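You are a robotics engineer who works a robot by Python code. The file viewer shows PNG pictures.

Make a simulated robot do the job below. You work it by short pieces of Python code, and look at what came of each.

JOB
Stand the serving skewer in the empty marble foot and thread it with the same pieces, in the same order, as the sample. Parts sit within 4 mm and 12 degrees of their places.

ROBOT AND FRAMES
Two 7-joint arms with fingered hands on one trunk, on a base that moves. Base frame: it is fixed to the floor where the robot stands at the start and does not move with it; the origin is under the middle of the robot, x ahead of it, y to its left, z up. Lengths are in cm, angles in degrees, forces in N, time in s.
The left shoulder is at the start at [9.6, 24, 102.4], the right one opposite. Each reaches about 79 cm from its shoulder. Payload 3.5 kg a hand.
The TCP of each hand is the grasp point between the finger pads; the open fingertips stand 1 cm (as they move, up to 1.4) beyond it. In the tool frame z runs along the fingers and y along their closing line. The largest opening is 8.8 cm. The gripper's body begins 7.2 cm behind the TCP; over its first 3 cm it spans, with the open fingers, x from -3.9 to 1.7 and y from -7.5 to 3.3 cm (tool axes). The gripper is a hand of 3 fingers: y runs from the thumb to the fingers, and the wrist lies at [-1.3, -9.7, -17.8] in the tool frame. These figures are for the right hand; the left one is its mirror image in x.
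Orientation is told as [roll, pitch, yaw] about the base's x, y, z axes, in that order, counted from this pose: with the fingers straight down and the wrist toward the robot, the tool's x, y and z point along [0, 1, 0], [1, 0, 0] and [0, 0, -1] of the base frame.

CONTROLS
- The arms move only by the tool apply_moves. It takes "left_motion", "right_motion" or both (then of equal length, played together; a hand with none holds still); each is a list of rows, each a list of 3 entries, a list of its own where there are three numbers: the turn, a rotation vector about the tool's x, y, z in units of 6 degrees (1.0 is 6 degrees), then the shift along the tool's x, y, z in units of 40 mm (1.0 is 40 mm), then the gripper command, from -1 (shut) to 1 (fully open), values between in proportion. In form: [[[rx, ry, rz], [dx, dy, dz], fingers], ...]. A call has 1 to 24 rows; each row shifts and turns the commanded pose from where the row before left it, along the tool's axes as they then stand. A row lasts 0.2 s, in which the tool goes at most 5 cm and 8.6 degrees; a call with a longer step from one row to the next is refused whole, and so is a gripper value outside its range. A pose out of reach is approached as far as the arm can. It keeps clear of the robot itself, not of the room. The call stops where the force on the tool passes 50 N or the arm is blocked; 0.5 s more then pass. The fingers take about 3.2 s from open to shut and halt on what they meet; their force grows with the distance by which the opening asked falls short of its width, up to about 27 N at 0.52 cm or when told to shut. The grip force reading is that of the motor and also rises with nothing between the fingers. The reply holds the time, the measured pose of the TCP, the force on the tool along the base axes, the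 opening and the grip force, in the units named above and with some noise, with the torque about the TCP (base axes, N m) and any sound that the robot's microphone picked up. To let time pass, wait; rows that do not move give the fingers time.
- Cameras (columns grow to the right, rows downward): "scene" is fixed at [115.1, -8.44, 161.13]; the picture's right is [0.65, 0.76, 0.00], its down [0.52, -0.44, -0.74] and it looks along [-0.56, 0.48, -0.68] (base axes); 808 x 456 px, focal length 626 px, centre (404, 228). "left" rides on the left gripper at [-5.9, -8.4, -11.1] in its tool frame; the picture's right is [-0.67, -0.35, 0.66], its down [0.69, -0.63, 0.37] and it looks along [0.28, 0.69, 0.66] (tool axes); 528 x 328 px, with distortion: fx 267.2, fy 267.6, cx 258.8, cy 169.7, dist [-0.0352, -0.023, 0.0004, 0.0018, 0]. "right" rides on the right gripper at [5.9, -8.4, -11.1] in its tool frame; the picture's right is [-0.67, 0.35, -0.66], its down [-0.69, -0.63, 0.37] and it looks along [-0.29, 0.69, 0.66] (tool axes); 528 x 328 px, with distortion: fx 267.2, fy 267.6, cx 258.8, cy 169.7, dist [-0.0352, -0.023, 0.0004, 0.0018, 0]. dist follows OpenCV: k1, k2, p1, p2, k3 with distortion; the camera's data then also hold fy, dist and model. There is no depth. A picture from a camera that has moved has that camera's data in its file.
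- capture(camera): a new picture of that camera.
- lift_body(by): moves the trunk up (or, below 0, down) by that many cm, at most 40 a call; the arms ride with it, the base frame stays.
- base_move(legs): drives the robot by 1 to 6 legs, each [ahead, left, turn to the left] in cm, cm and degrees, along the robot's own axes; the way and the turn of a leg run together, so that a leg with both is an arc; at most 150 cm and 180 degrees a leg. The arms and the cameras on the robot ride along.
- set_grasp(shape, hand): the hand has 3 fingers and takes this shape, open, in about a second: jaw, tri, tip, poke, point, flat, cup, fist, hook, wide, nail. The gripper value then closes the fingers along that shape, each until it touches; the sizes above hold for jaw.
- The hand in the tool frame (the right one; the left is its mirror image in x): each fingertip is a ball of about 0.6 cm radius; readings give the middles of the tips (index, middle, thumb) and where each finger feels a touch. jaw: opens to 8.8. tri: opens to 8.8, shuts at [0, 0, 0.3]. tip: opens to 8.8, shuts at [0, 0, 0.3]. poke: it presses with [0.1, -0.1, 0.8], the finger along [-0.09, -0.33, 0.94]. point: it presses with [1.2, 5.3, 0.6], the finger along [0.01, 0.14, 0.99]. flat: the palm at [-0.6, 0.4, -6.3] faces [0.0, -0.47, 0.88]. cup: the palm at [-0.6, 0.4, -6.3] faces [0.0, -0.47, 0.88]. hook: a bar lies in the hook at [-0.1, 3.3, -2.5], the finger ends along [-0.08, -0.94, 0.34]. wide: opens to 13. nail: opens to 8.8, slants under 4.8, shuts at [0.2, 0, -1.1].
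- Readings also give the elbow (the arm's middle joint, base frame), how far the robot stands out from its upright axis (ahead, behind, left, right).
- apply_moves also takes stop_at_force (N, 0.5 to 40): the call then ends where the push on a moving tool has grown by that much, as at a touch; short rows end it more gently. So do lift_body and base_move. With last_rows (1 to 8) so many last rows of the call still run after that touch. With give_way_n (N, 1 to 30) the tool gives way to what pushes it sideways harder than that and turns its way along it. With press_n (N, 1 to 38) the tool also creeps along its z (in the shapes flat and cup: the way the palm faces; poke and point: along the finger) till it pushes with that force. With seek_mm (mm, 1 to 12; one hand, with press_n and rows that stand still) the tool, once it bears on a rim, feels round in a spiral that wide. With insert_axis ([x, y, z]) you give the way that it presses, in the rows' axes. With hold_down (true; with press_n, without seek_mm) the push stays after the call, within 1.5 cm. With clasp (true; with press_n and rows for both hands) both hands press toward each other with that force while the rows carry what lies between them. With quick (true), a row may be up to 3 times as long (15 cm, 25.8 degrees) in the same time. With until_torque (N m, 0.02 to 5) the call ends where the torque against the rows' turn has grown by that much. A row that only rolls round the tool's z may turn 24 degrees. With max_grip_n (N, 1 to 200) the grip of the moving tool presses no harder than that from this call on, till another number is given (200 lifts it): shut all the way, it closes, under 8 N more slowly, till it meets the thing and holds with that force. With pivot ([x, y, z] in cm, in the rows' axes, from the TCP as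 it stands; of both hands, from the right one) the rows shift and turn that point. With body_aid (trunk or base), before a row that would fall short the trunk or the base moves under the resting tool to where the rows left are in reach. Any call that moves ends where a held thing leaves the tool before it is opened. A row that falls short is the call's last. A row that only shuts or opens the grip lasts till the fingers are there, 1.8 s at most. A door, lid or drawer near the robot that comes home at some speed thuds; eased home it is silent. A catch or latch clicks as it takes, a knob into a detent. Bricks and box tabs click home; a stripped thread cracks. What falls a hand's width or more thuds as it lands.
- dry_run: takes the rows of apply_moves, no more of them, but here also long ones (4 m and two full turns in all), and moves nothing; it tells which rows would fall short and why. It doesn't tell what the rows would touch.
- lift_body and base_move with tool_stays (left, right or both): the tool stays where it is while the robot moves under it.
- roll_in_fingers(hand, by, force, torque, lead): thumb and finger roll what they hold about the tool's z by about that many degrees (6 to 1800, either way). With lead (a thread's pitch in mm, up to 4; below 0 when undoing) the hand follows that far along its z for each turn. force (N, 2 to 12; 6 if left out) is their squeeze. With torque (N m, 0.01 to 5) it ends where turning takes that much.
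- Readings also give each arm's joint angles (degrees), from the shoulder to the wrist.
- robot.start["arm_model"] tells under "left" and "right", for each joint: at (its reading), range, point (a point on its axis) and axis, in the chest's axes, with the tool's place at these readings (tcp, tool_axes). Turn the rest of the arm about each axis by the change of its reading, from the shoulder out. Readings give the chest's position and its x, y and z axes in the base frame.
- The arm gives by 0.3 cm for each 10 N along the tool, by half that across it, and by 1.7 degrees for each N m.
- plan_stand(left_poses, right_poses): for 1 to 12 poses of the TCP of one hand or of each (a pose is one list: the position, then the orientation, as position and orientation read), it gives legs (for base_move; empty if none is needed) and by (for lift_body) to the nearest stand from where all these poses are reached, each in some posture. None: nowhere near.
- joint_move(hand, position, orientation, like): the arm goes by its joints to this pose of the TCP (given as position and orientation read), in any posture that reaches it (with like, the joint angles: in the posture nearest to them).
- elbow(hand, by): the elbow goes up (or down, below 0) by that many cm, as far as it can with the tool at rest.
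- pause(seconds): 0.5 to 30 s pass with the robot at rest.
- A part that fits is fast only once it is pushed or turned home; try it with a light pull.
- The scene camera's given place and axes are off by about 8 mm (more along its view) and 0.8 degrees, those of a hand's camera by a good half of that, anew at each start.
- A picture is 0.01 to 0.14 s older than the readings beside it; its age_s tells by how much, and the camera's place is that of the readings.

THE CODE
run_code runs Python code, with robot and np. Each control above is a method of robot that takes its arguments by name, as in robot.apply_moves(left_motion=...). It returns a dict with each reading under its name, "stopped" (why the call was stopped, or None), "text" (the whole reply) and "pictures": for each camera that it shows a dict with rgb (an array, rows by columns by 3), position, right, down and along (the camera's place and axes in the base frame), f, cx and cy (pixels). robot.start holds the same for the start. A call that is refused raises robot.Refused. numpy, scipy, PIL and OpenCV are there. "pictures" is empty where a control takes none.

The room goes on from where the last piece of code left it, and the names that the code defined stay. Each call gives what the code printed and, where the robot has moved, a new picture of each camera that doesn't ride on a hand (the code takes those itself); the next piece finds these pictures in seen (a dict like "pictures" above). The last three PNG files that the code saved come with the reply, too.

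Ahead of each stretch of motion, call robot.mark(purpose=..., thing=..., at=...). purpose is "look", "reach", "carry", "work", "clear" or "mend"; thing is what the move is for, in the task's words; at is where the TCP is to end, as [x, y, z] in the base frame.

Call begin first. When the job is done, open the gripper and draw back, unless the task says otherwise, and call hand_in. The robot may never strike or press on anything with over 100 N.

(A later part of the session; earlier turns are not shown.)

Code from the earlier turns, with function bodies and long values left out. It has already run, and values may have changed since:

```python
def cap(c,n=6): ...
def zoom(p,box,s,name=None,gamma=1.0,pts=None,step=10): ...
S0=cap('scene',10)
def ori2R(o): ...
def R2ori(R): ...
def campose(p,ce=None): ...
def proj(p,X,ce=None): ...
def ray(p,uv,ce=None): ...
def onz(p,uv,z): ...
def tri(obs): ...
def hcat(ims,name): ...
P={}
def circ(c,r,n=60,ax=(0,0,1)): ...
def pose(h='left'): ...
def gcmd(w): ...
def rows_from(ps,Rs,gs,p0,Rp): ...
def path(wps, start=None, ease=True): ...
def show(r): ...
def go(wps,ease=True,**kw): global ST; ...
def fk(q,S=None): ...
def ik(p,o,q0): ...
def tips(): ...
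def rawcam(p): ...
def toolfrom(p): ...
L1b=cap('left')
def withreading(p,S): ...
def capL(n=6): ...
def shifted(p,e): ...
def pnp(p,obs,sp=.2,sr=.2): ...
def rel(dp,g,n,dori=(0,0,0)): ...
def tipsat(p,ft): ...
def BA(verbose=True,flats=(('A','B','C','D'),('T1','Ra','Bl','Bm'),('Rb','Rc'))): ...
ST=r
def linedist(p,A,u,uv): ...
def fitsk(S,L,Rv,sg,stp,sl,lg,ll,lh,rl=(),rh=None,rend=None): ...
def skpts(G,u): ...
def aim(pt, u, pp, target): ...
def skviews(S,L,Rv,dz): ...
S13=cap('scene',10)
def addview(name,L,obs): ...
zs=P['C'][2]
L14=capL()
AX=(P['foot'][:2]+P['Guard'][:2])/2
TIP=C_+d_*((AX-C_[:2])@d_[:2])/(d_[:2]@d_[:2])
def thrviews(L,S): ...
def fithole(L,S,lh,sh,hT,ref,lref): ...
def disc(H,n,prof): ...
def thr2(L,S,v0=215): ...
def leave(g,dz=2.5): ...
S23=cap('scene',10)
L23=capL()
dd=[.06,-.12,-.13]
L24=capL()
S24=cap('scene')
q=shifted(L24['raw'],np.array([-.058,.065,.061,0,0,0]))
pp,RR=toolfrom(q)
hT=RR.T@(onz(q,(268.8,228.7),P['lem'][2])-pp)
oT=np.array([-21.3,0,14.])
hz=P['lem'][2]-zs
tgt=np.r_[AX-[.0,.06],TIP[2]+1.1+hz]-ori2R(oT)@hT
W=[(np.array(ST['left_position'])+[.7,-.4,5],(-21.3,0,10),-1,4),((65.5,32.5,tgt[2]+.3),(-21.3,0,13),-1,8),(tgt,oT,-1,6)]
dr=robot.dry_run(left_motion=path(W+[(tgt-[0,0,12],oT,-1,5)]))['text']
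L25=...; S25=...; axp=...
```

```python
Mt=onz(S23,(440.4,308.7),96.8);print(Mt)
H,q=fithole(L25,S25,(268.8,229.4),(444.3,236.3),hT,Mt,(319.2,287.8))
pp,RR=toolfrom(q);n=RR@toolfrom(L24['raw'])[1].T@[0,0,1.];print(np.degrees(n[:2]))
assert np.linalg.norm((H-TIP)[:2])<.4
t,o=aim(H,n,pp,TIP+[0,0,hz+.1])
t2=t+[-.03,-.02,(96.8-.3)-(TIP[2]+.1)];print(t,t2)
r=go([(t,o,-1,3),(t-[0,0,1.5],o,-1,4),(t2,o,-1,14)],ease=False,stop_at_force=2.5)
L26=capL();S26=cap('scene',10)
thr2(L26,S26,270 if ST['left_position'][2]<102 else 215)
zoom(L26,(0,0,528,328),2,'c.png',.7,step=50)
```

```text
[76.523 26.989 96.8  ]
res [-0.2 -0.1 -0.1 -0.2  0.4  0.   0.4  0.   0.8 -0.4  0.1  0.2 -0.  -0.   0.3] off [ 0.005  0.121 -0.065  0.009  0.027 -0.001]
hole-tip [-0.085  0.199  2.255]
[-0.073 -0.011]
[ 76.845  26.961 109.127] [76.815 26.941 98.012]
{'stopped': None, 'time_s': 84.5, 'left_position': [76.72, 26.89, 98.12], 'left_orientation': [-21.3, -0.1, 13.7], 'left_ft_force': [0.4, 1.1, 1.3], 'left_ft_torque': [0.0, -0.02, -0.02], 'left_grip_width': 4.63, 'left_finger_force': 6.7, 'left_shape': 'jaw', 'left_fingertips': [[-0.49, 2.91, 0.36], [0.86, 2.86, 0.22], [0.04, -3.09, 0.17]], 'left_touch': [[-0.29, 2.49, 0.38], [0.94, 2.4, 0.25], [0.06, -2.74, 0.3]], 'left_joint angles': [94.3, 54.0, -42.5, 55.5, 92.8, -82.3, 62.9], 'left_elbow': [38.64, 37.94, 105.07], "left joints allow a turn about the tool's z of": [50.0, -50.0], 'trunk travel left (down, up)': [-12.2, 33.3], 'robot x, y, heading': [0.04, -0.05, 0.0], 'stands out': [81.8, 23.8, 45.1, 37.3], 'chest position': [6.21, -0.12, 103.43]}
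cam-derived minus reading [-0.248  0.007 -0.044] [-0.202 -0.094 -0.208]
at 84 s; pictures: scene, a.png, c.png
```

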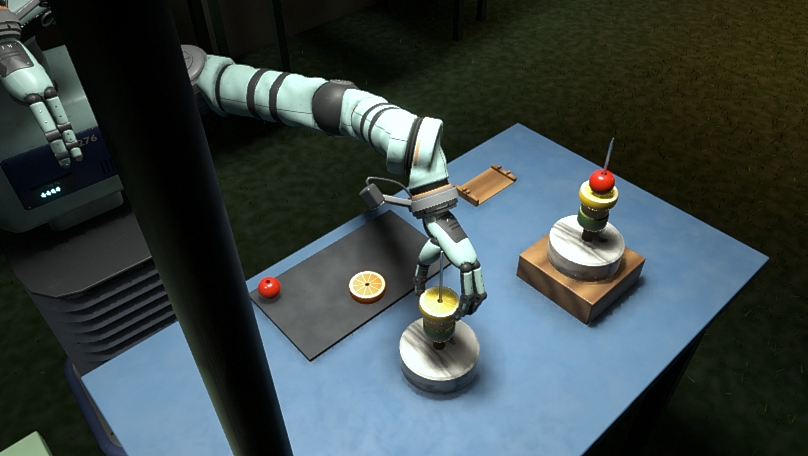

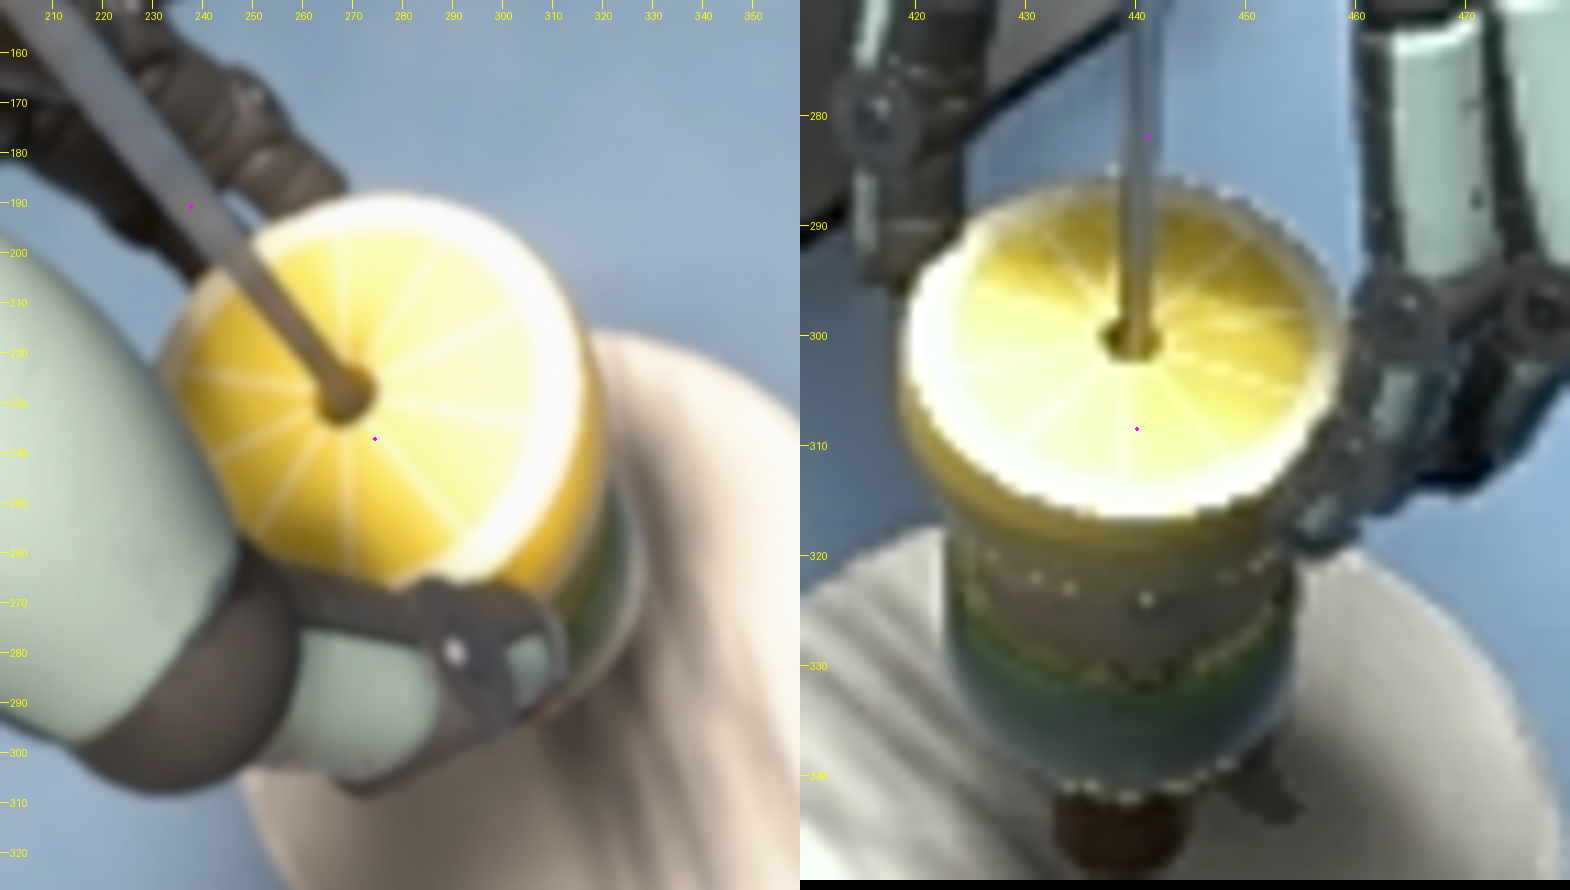

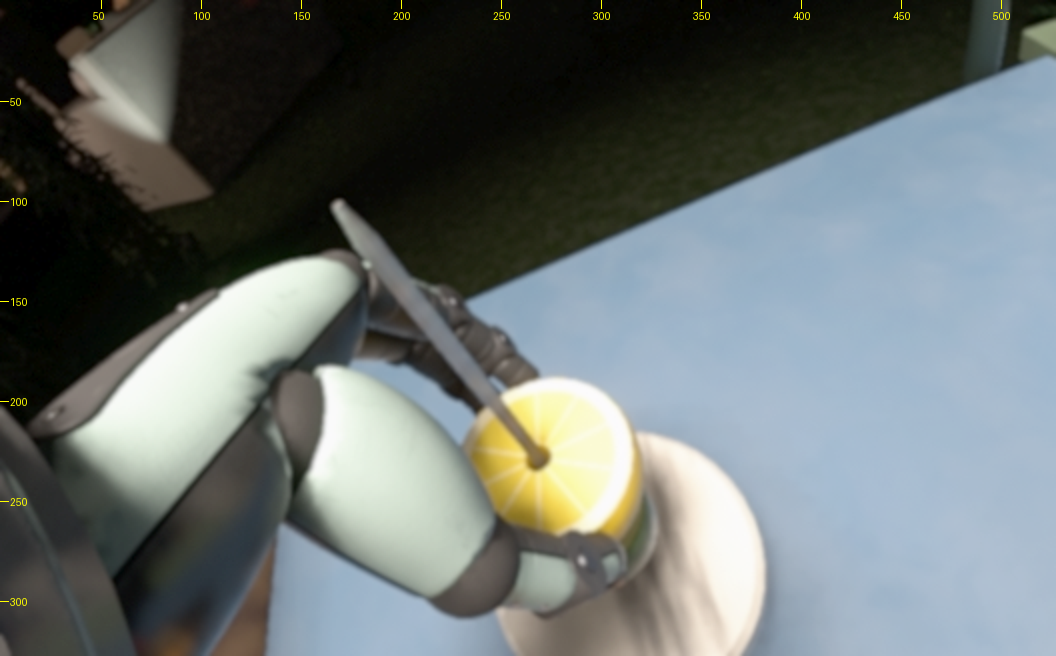

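```python
g=gcmd(6.8);oM=(-25,0,-3)
tg=np.r_[P['tom'][:2]+[0.2,0.1],87.72]
W=leave(g,2.5)+[((66,30,99.5),(-24,0,8),g,4),(tg+[.4,.8,5],oM,gcmd(5.6),7),(tg,oM,gcmd(4.8),5)]
dr=robot.dry_run(left_motion=path(W))['text'];print(dr,path.mx)
assert dr.startswith('every row')
robot.mark(purpose='reach',thing='tomato',at=tg.round(1).tolist())
r=go(W)
S27=cap('scene',10);L27=capL()
zoom(L27,(0,0,528,328),3,'a.png',0.8,proj(L27['raw'],np.vstack([[P[k] for k in('foot','orange','tom','C','D')]])),step=20)
hcat([zoom(S27,(380,230,500,400),5,None,0.7,proj(S27,axp)),zoom(S27,(240,250,320,320),10,None,0.7,proj(S27,tips()))],'b.png')
```

```text
every row is in reach
left fingertips at the last pose, as now bent (base frame): [[53.6, 14.0, 87.5], [53.7, 15.4, 87.0], [47.7, 14.9, 87.5]] (np.float64(3.994667874778776), np.float64(2.096140499512688))
{'stopped': None, 'time_s': 90.6, 'left_position': [50.79, 14.87, 87.61], 'left_orientation': [-24.9, 0.3, -2.9], 'left_ft_force': [-0.2, -0.7, 0.0], 'left_ft_torque': [-0.03, 0.01, -0.02], 'left_grip_width': 4.73, 'left_finger_force': 0.1, 'left_shape': 'jaw', 'left_fingertips': [[-0.5, 2.99, 0.35], [0.91, 2.95, 0.3], [0.04, -2.98, 0.3]], 'left_joint angles': [64.4, 76.4, -41.0, 130.9, 81.5, -72.5, 99.1], 'left_elbow': [27.6, 49.1, 100.74], "left joints allow a turn about the tool's z of": [130.0, -60.0], 'trunk travel left (down, up)': [-12.2, 33.3], 'robot x, y, heading': [0.04, -0.05, 0.0], 'stands out': [56.6, 23.8, 55.7, 37.2], 'chest position': [5.86, 0.1, 103.52]}
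cam-derived minus reading [-0.181 -0.146  0.034] [-0.174  0.065  0.134]
at 91 s; pictures: scene, a.png, b.png
```

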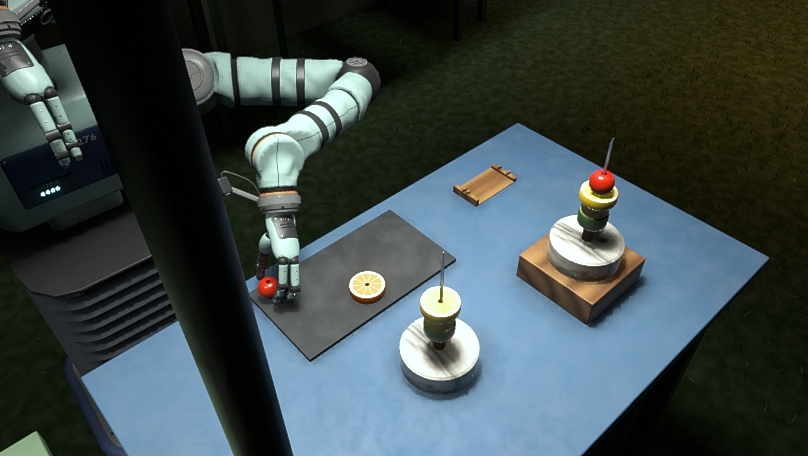

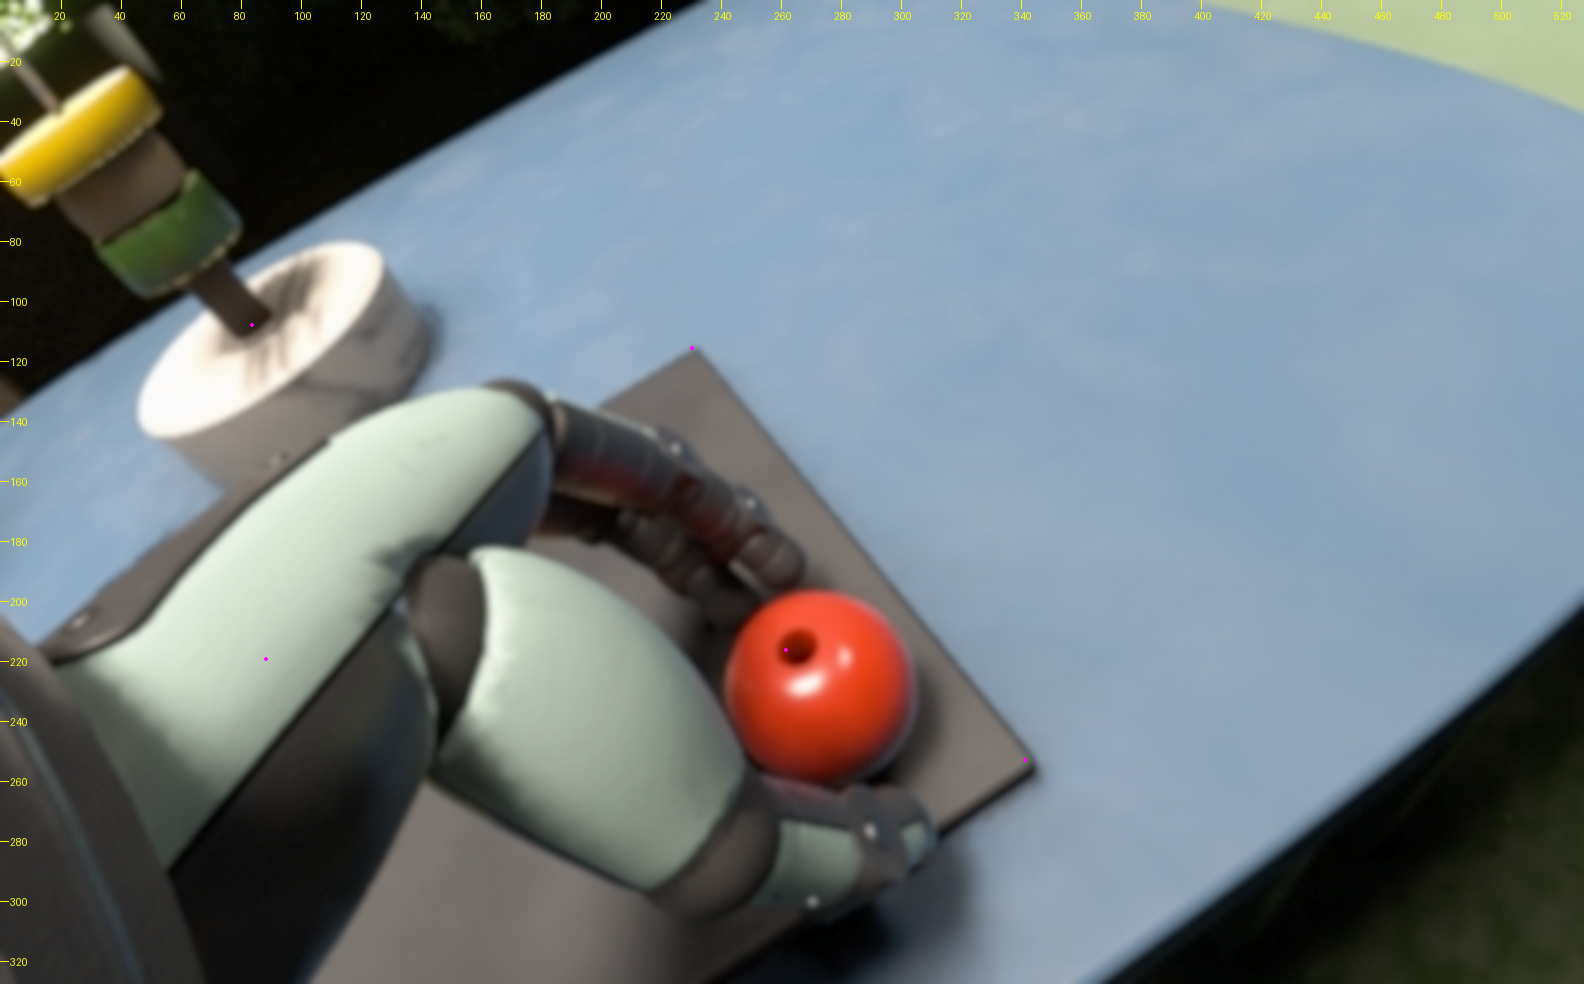

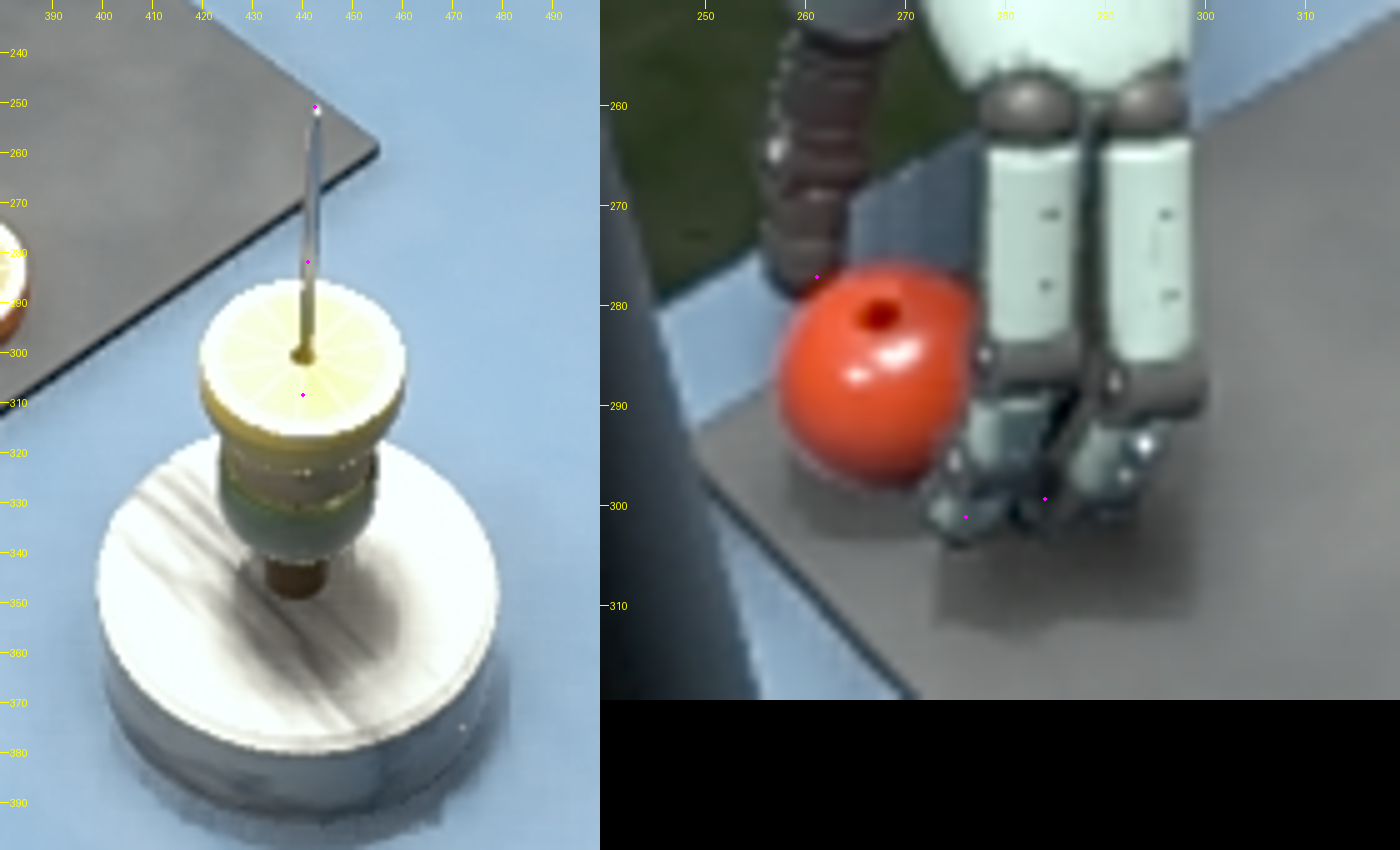

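```python
q27=pnp(L27['raw'],dict(tom=(265.2,215.3),C=(230.8,114.7),D=(344.5,252.3),foot=(83.7,107)),.15,.15);pp,RR=toolfrom(q27)
def redmask(p):
    a=p['rgb'].astype(float);return (a[...,0]>1.6*a[...,1])&(a[...,0]>1.6*a[...,2])&(a[...,0]>50)
Cs=tri([(q27,(273.3,229.3)),(S0,(268.8,287.0))]);print(Cs,P['tom']-Cs)
print(pp,Cs-pp,RR.T@(Cs-pp))
def sph(p,c,r):
    C,_=campose(p);return proj(p,circ(c,r,40,c-C))
hcat([zoom(L27,(225,185,325,285),8,None,0.7,sph(q27,Cs,1.78)),zoom(S0,(250,268,290,308),20,None,.7,sph(S0,Cs,1.78))],'a.png')
```

```text
pnp [ 0.088  0.155 -0.053 -0.037  0.059 -0.065] [-0.6  0.2  0.6 -0.   0.  -0.2  0.1  0.1]
[50.519 14.721 87.496] [0.087 0.006 1.466]
[50.697 14.879 87.591] [-0.178 -0.159 -0.095] [-0.111 -0.169  0.158]
at 91 s; pictures: a.png
```

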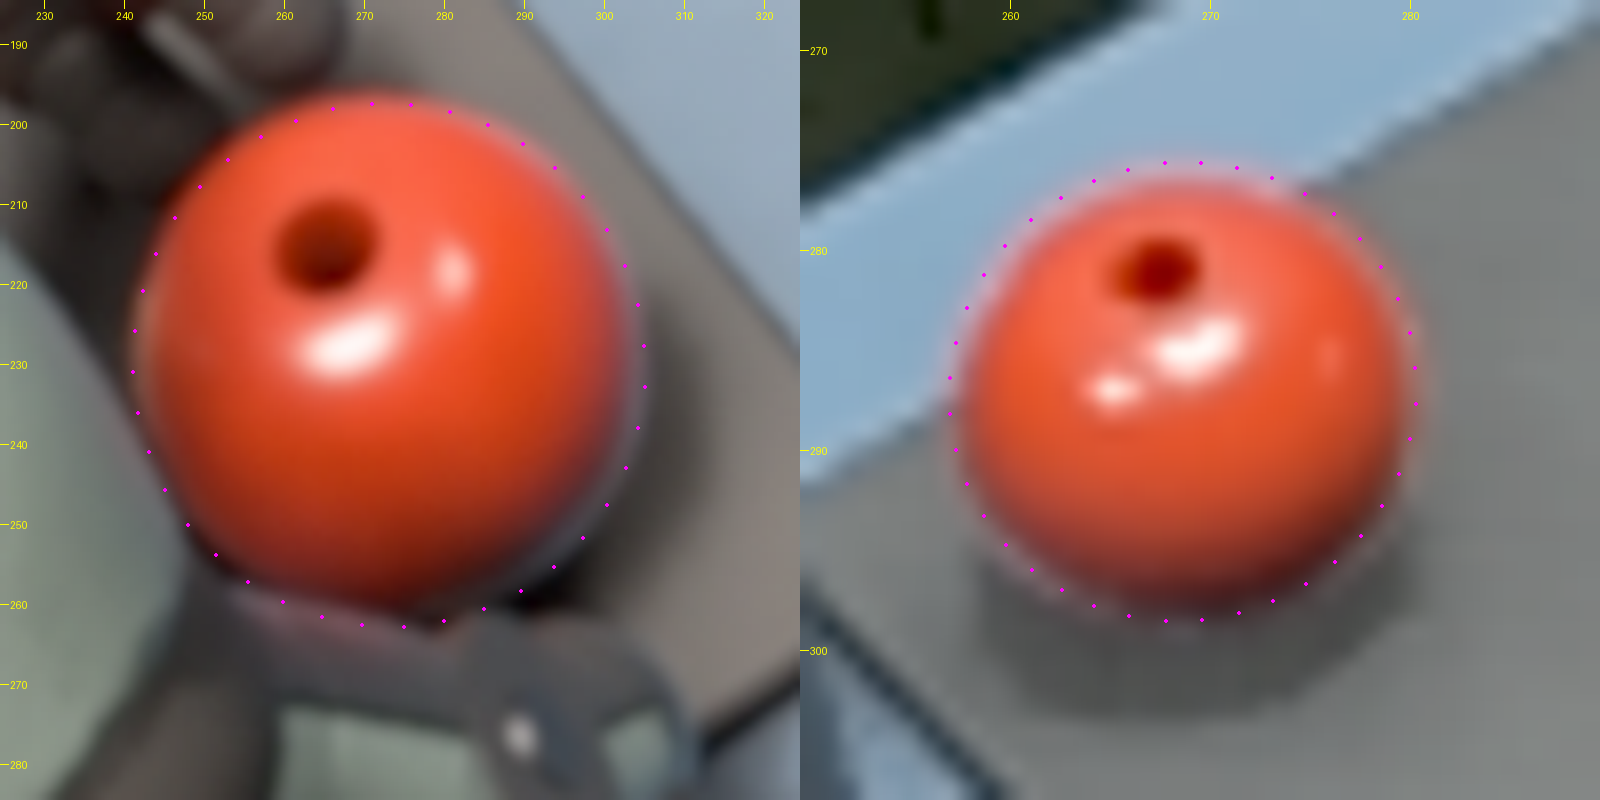

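```python
dd=[.05,-.15,.08]
r=go([rel(dd,gcmd(4.3),2),rel(dd,-1,4)],max_grip_n=6)
L28=capL();S28=cap('scene')
hcat([zoom(L28,(200,150,350,310),6,None,0.8),zoom(S28,(240,255,310,320),9,None,.8,proj(S28,np.array([P['tom']])))],'a.png')
hcat([zoom(S,(432,242,454,270),25,None,.8,proj(S,TIP[None])) for S in(S13,S28)],'b.png')
```

```text
{'stopped': None, 'time_s': 92.9, 'left_position': [50.83, 14.69, 87.78], 'left_orientation': [-25.0, 0.4, -2.8], 'left_ft_force': [-0.1, -0.1, 0.3], 'left_mean force': [0.48, -0.07, 0.1], 'left_ft_torque': [0.03, -0.01, 0.0], 'left_grip_width': 2.74, 'left_finger_force': 5.9, 'left_shape': 'jaw', 'left_fingertips': [[-0.49, 2.01, 0.43], [0.87, 2.06, 0.42], [-0.07, -2.13, 0.3]], 'left_touch': [[-0.39, 1.62, 0.4], [0.83, 1.73, 0.33], [0.1, -1.64, 0.31]], 'left_joint angles': [64.8, 76.2, -41.1, 130.8, 81.7, -72.8, 99.4], 'left_elbow': [27.68, 49.28, 100.72], "left joints allow a turn about the tool's z of": [130.0, -60.0], 'trunk travel left (down, up)': [-12.2, 33.3], 'robot x, y, heading': [0.04, -0.05, 0.0], 'stands out': [56.0, 23.8, 55.6, 37.2], 'chest position': [5.86, 0.1, 103.52]}
cam-derived minus reading [-0.228 -0.058  0.032] [-0.152 -0.098 -0.065]
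at 93 s; pictures: scene, a.png, b.png
```

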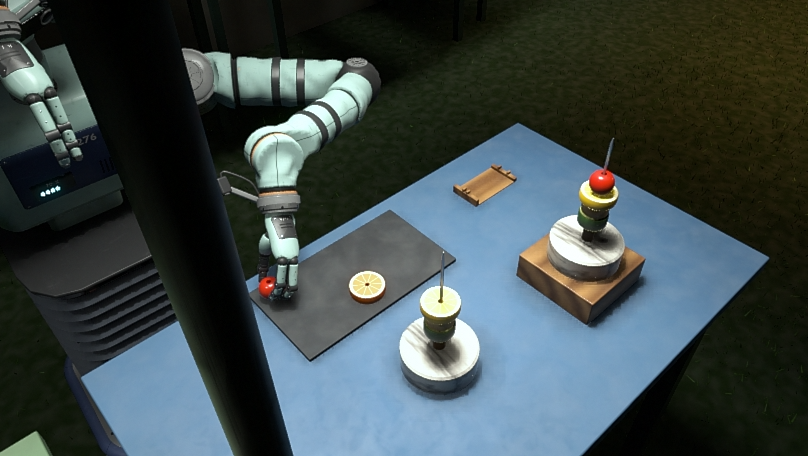

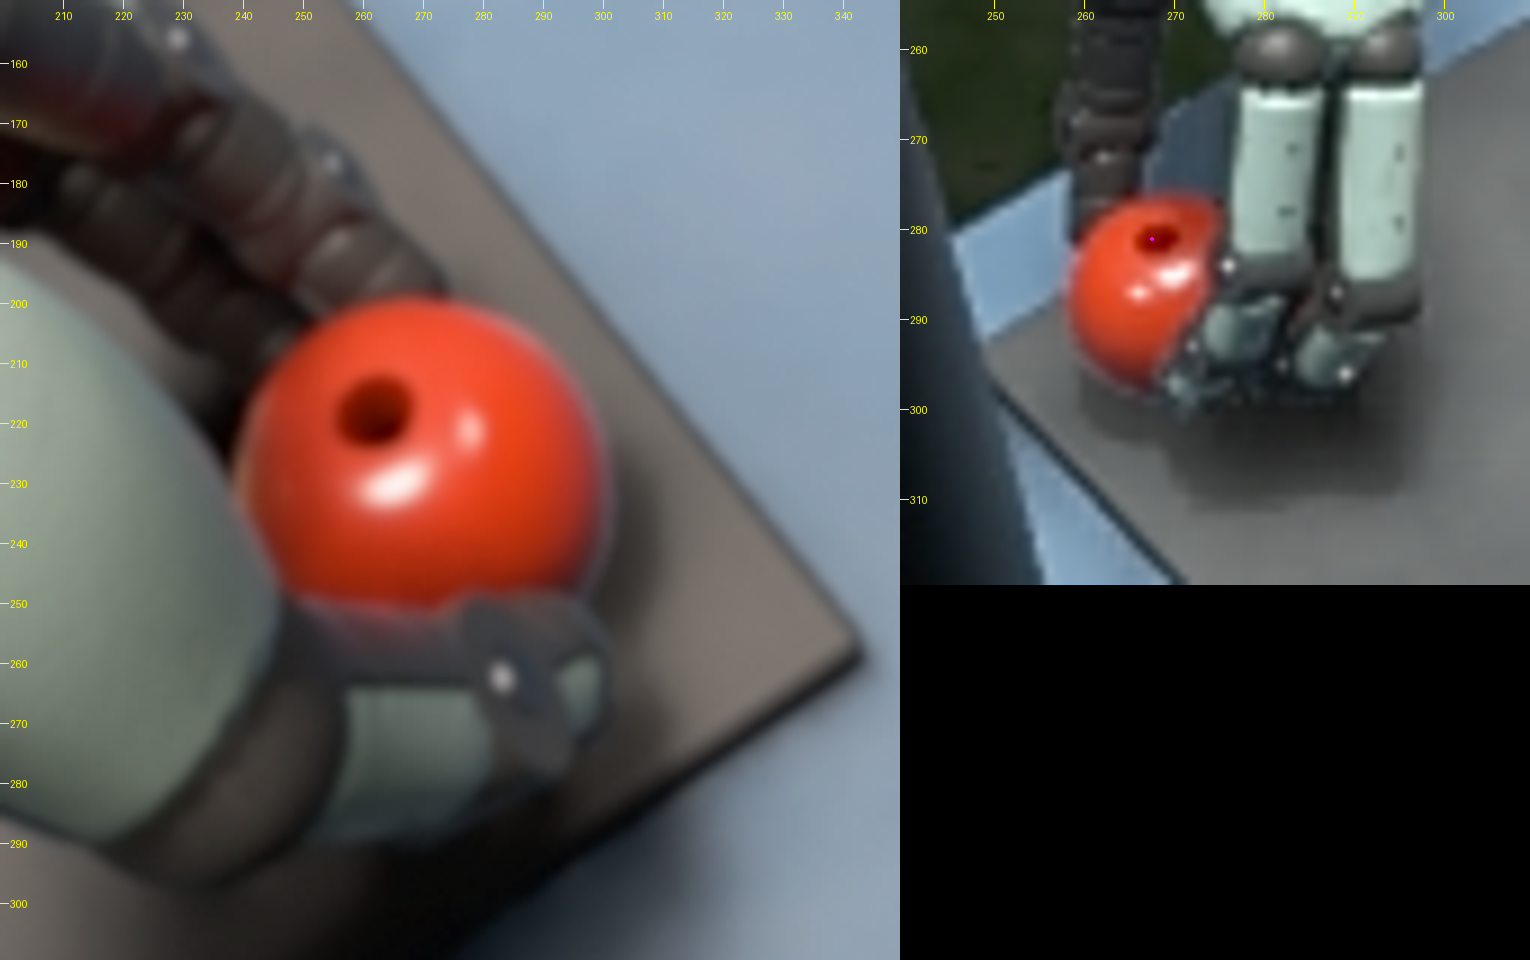

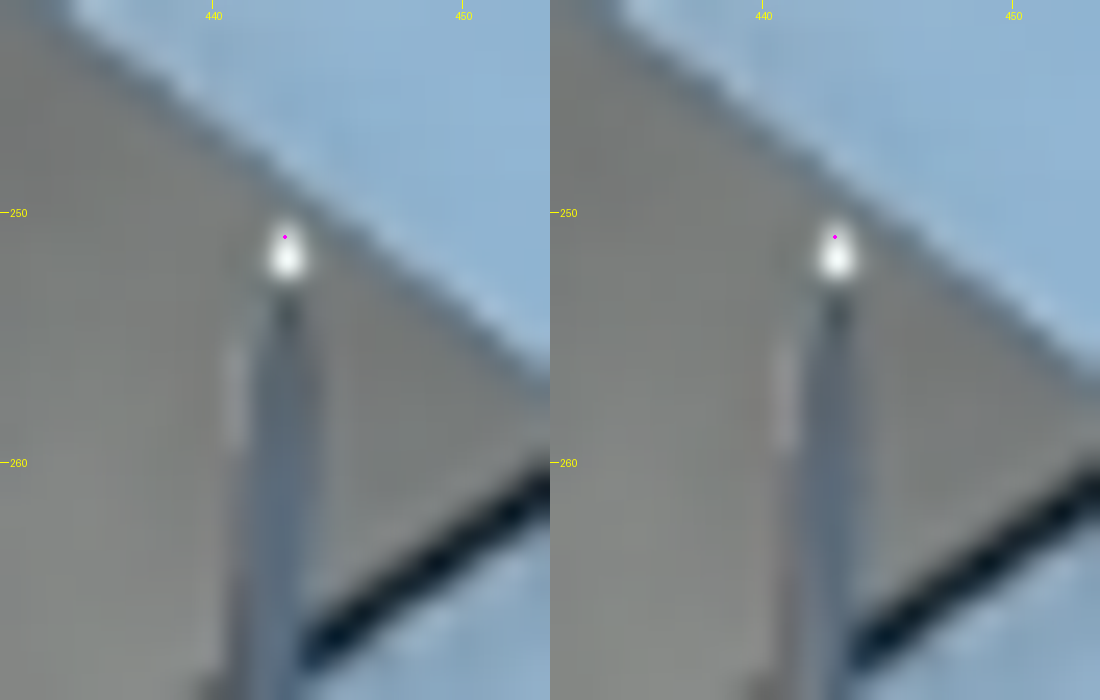

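```python
q=shifted(L28['raw'],np.array([.088,.155,-.053,0,0,0]));pp,RR=toolfrom(q);hT=RR.T@(onz(q,(262,218),P['tom'][2])-pp);print(hT)
oT=np.array([-25,0.3,16.]);hz=P['tom'][2]-zs
tgt=np.r_[AX+[.05,-.08],TIP[2]+1.1+hz]-ori2R(oT)@hT;print(tgt)
W=[(np.array(ST['left_position'])+[1,.5,5],(-25,0.3,-1.5),-1,4),((65.5,21.5,tgt[2]+.3),(-25,0.3,11),-1,8),(tgt,oT,-1,7)]
dr=robot.dry_run(left_motion=path(W+[(tgt-[0,0,11],oT,-1,5)]))['text'];print(dr);path(W);print(path.mx)
if dr.startswith('every row'):
    robot.mark(purpose='carry',thing='tomato',at=[76.6,27.0,100.3])
    r=go(W)
    L29=capL();S29=cap('scene',10)
    axp=np.array([np.r_[AX,z] for z in(98.3,102,TIP[2])])
    thrviews(L29,S29)
```

```text
[-0.484 -0.04  -1.102]
[ 76.563  26.884 110.63 ]
every row is in reach
left fingertips at the last pose, as now bent (base frame): [[78.6, 26.8, 99.6], [78.4, 28.0, 99.0], [74.5, 26.1, 99.5]]
(np.float64(3.741694639458473), np.float64(1.9789049078609002))
{'stopped': None, 'time_s': 97.8, 'left_position': [76.56, 26.82, 110.88], 'left_orientation': [-25.1, -0.1, 15.8], 'left_ft_force': [-0.8, 0.5, -1.0], 'left_ft_torque': [-0.02, 0.02, -0.01], 'left_grip_width': 2.95, 'left_finger_force': 6.0, 'left_shape': 'jaw', 'left_fingertips': [[-0.49, 2.01, 0.43], [0.84, 2.11, 0.33], [0.01, -2.1, 0.19]], 'left_touch': [[-0.42, 1.57, 0.35], [0.77, 1.54, 0.3], [0.07, -1.65, 0.26]], 'left_joint angles': [112.4, 50.0, -43.3, 36.7, 98.8, -92.4, 61.4], 'left_elbow': [39.14, 33.9, 112.92], "left joints allow a turn about the tool's z of": [30.0, -20.0], 'trunk travel left (down, up)': [-12.2, 33.3], 'robot x, y, heading': [0.04, -0.05, 0.0], 'stands out': [81.2, 23.8, 40.7, 37.3], 'chest position': [6.08, 0.09, 103.57]}
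cam-derived minus reading [-0.195 -0.177 -0.197] [ 0.052  0.122 -0.078]
at 98 s; pictures: scene, a.png, b.png
```

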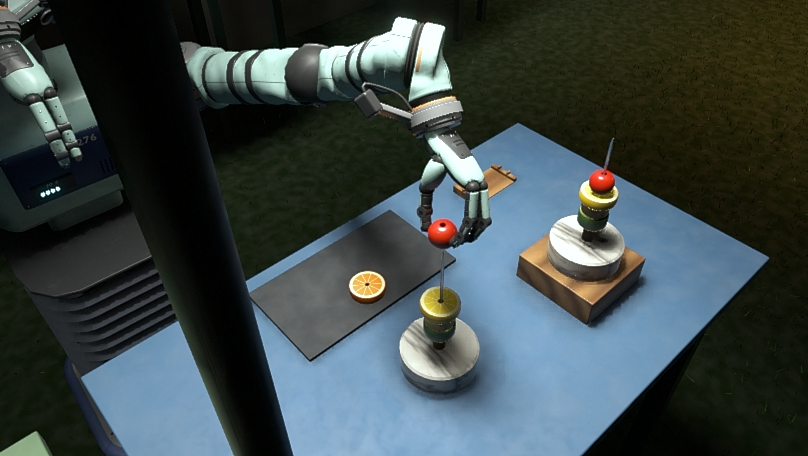

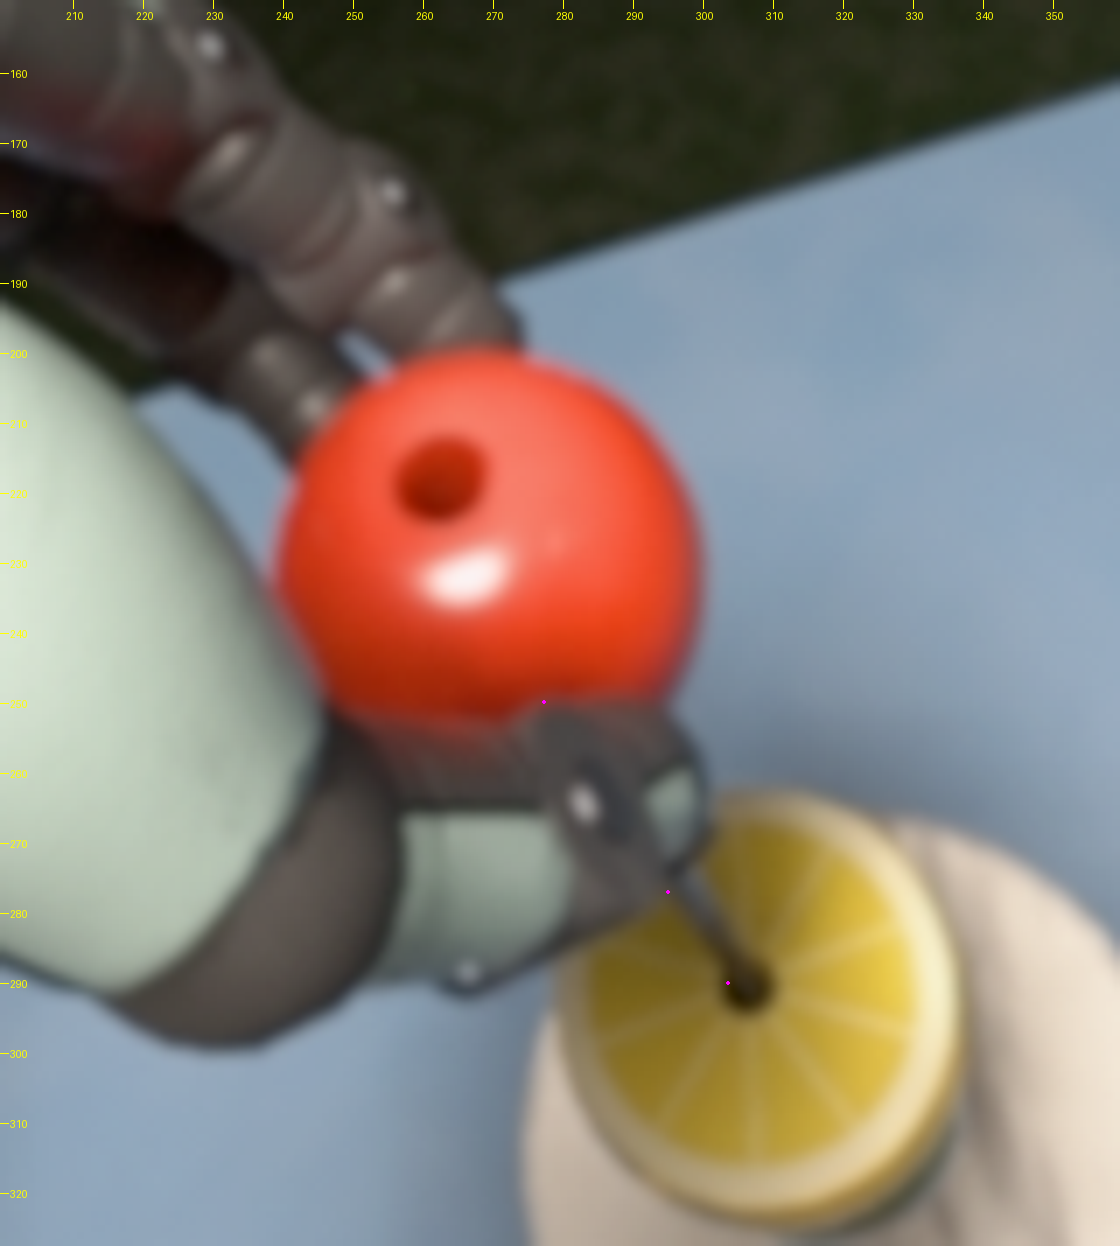

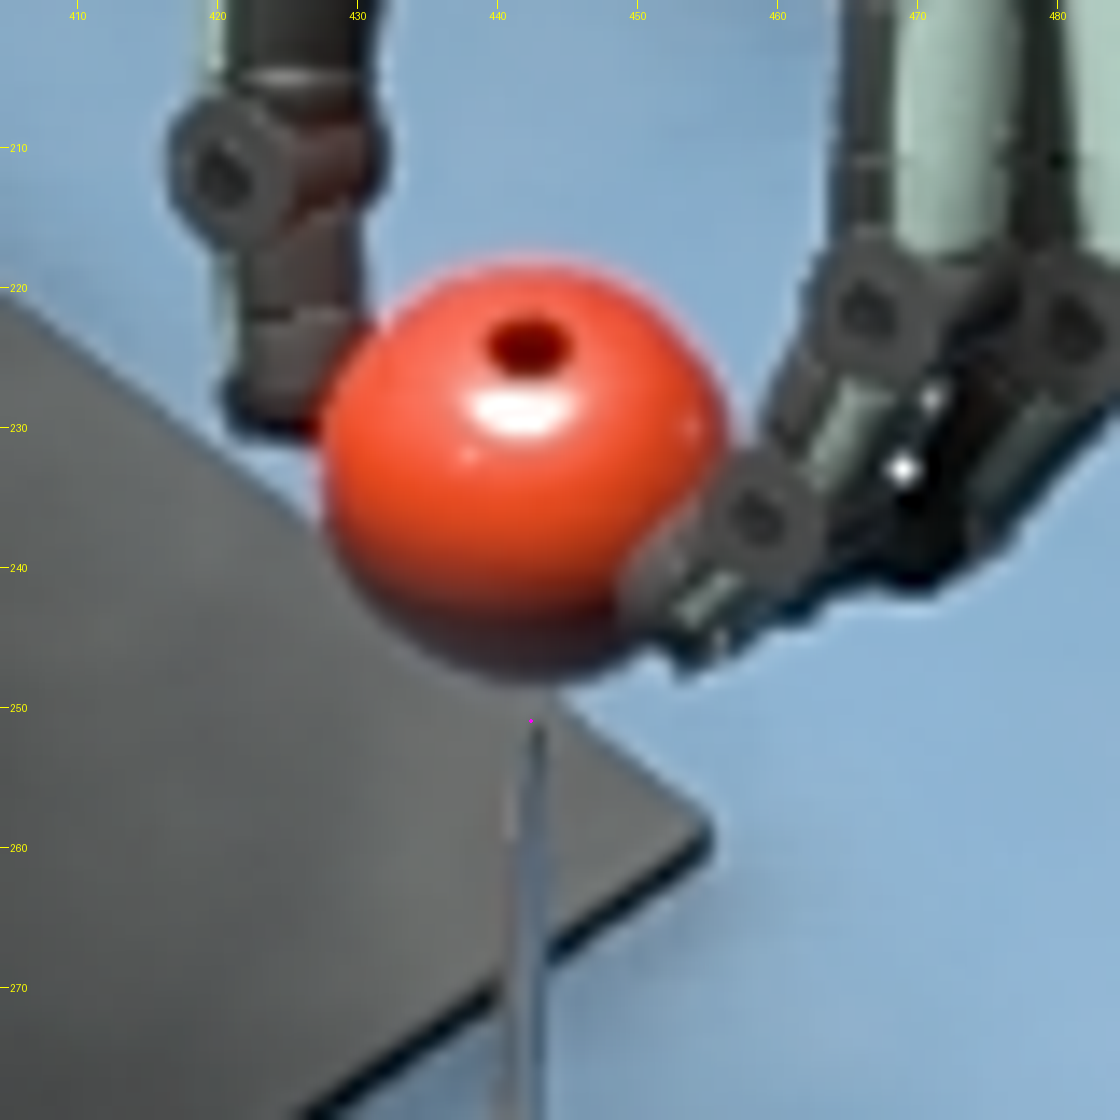

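```python
Lt=onz(S27,(440.1,300.7),98.3);print(Lt)
H,q=fithole(L29,S29,(262.5,218),(442.3,224.3),hT,Lt,(306.3,290.6))
pp,RR=toolfrom(q);n=RR@toolfrom(L28['raw'])[1].T@[0,0,1.];print(np.degrees(n[:2]))
Cs2=tri([(q,(269.3,231.3)),(S29,(442,233.2))]);print(Cs2-TIP,H-Cs2)
hcat([zoom(L29,(225,185,325,285),8,None,0.7,sph(q,H-1.5*n,1.78)),zoom(S29,(422,212,462,256),18,None,.7,sph(S29,H-1.5*n,1.78))],'a.png')
```

```text
[76.401 26.994 98.3  ]
res [-0.2 -0.  -0.2 -0.1 -0.   0.1  0.3  0.3  1.5  0.   0.2  0.1  0.  -0.3  0.2] off [0.045 0.23  0.002 0.029 0.011 0.   ]
hole-tip [-0.134 -0.149  4.344]
[-0.231 -0.205]
[-0.17  -0.096  2.876] [ 0.035 -0.053  1.468]
at 98 s; pictures: a.png
```

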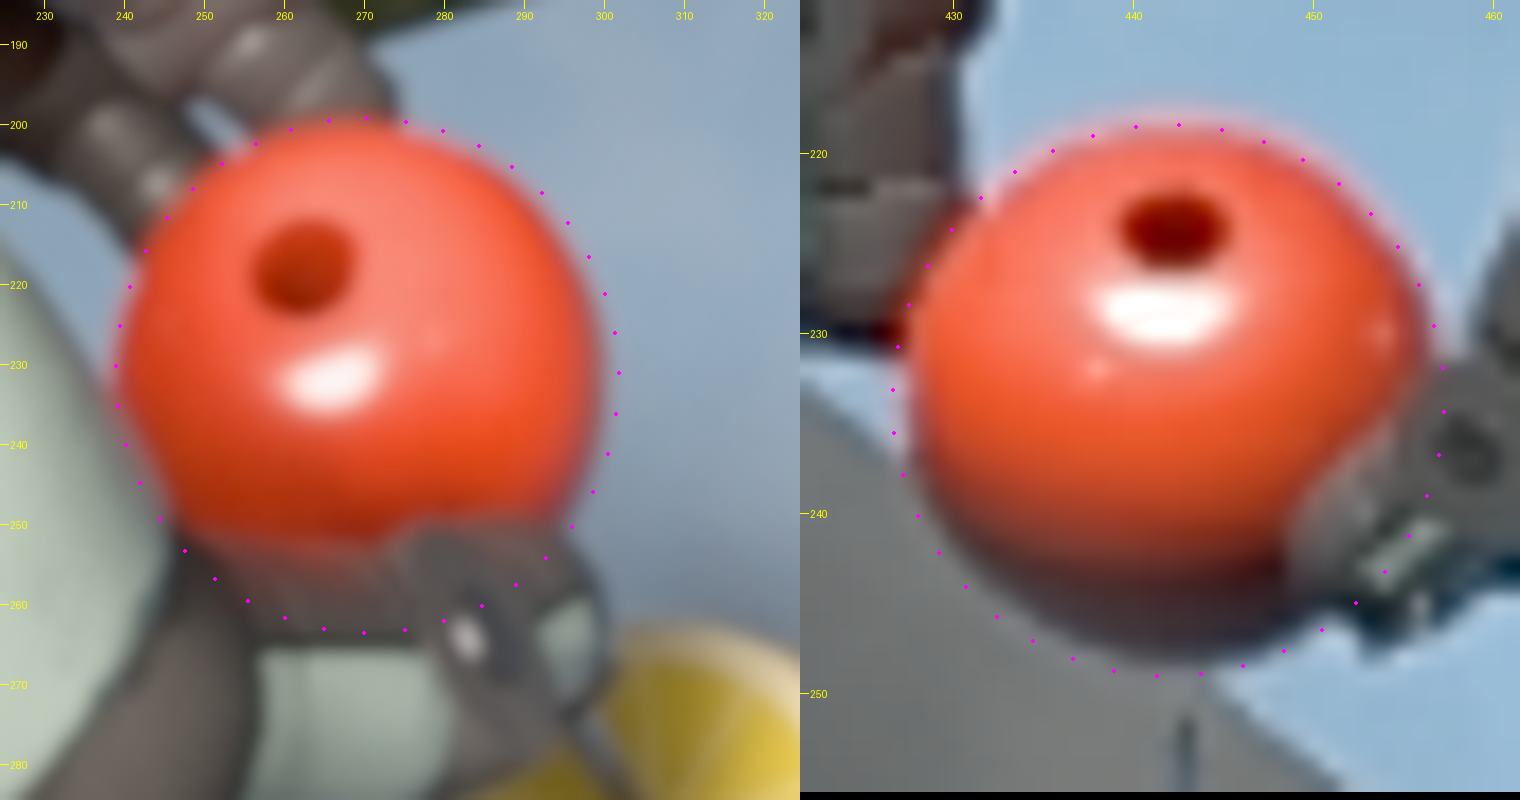

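```python
n=np.array([0,-.02,1.]);n/=np.linalg.norm(n)
t,o=aim(H,n,pp,TIP+[0,0,hz+.1])
t2=t+[0,0,(98.3-.35)-(TIP[2]+.1)];print(t,t2)
r=go([(t,o,-1,3),(t-[0,0,1.5],o,-1,4),(t2,o,-1,12)],ease=False,stop_at_force=2.2)
L30=capL();S30=cap('scene',10)
thr2(L30,S30,260 if ST['left_position'][2]<104 else 215)
```

```text
[ 76.694  26.945 109.855] [ 76.694  26.945 100.19 ]
{'stopped': "stopped in row 19 (left hand): the force on the tool changed by as much as was asked; the commanded pose now lies on the row's line, as far along as the tool got", 'time_s': 103.3, 'left_position': [76.56, 26.77, 100.31], 'left_orientation': [-26.3, 0.5, 15.8], 'left_ft_force': [0.7, 0.8, 0.8], 'left_ft_torque': [0.04, 0.0, 0.0], 'left_grip_width': 2.81, 'left_finger_force': 5.9, 'left_shape': 'jaw', 'left_fingertips': [[-0.49, 2.01, 0.43], [0.84, 2.11, 0.33], [-0.08, -2.1, 0.32]], 'left_touch': [[-0.44, 1.66, 0.38], [0.76, 1.6, 0.27], [0.03, -1.73, 0.26]], 'left_joint angles': [95.0, 55.2, -41.9, 55.6, 95.1, -81.7, 66.0], 'left_elbow': [38.19, 38.37, 105.62], "left joints allow a turn about the tool's z of": [50.0, -50.0], 'trunk travel left (down, up)': [-12.2, 33.2], 'robot x, y, heading': [0.04, -0.05, 0.0], 'stands out': [81.2, 23.8, 45.6, 37.3], 'chest position': [6.06, 0.09, 103.57], 'stopped in row 19 (left hand)': "the force on the tool changed by as much as was asked; the commanded pose now lies on the row's line, as far along as the tool got"}
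cam-derived minus reading [-0.201  0.066 -0.228] [-0.057 -0.19  -0.019]
at 103 s; pictures: scene, a.png
```

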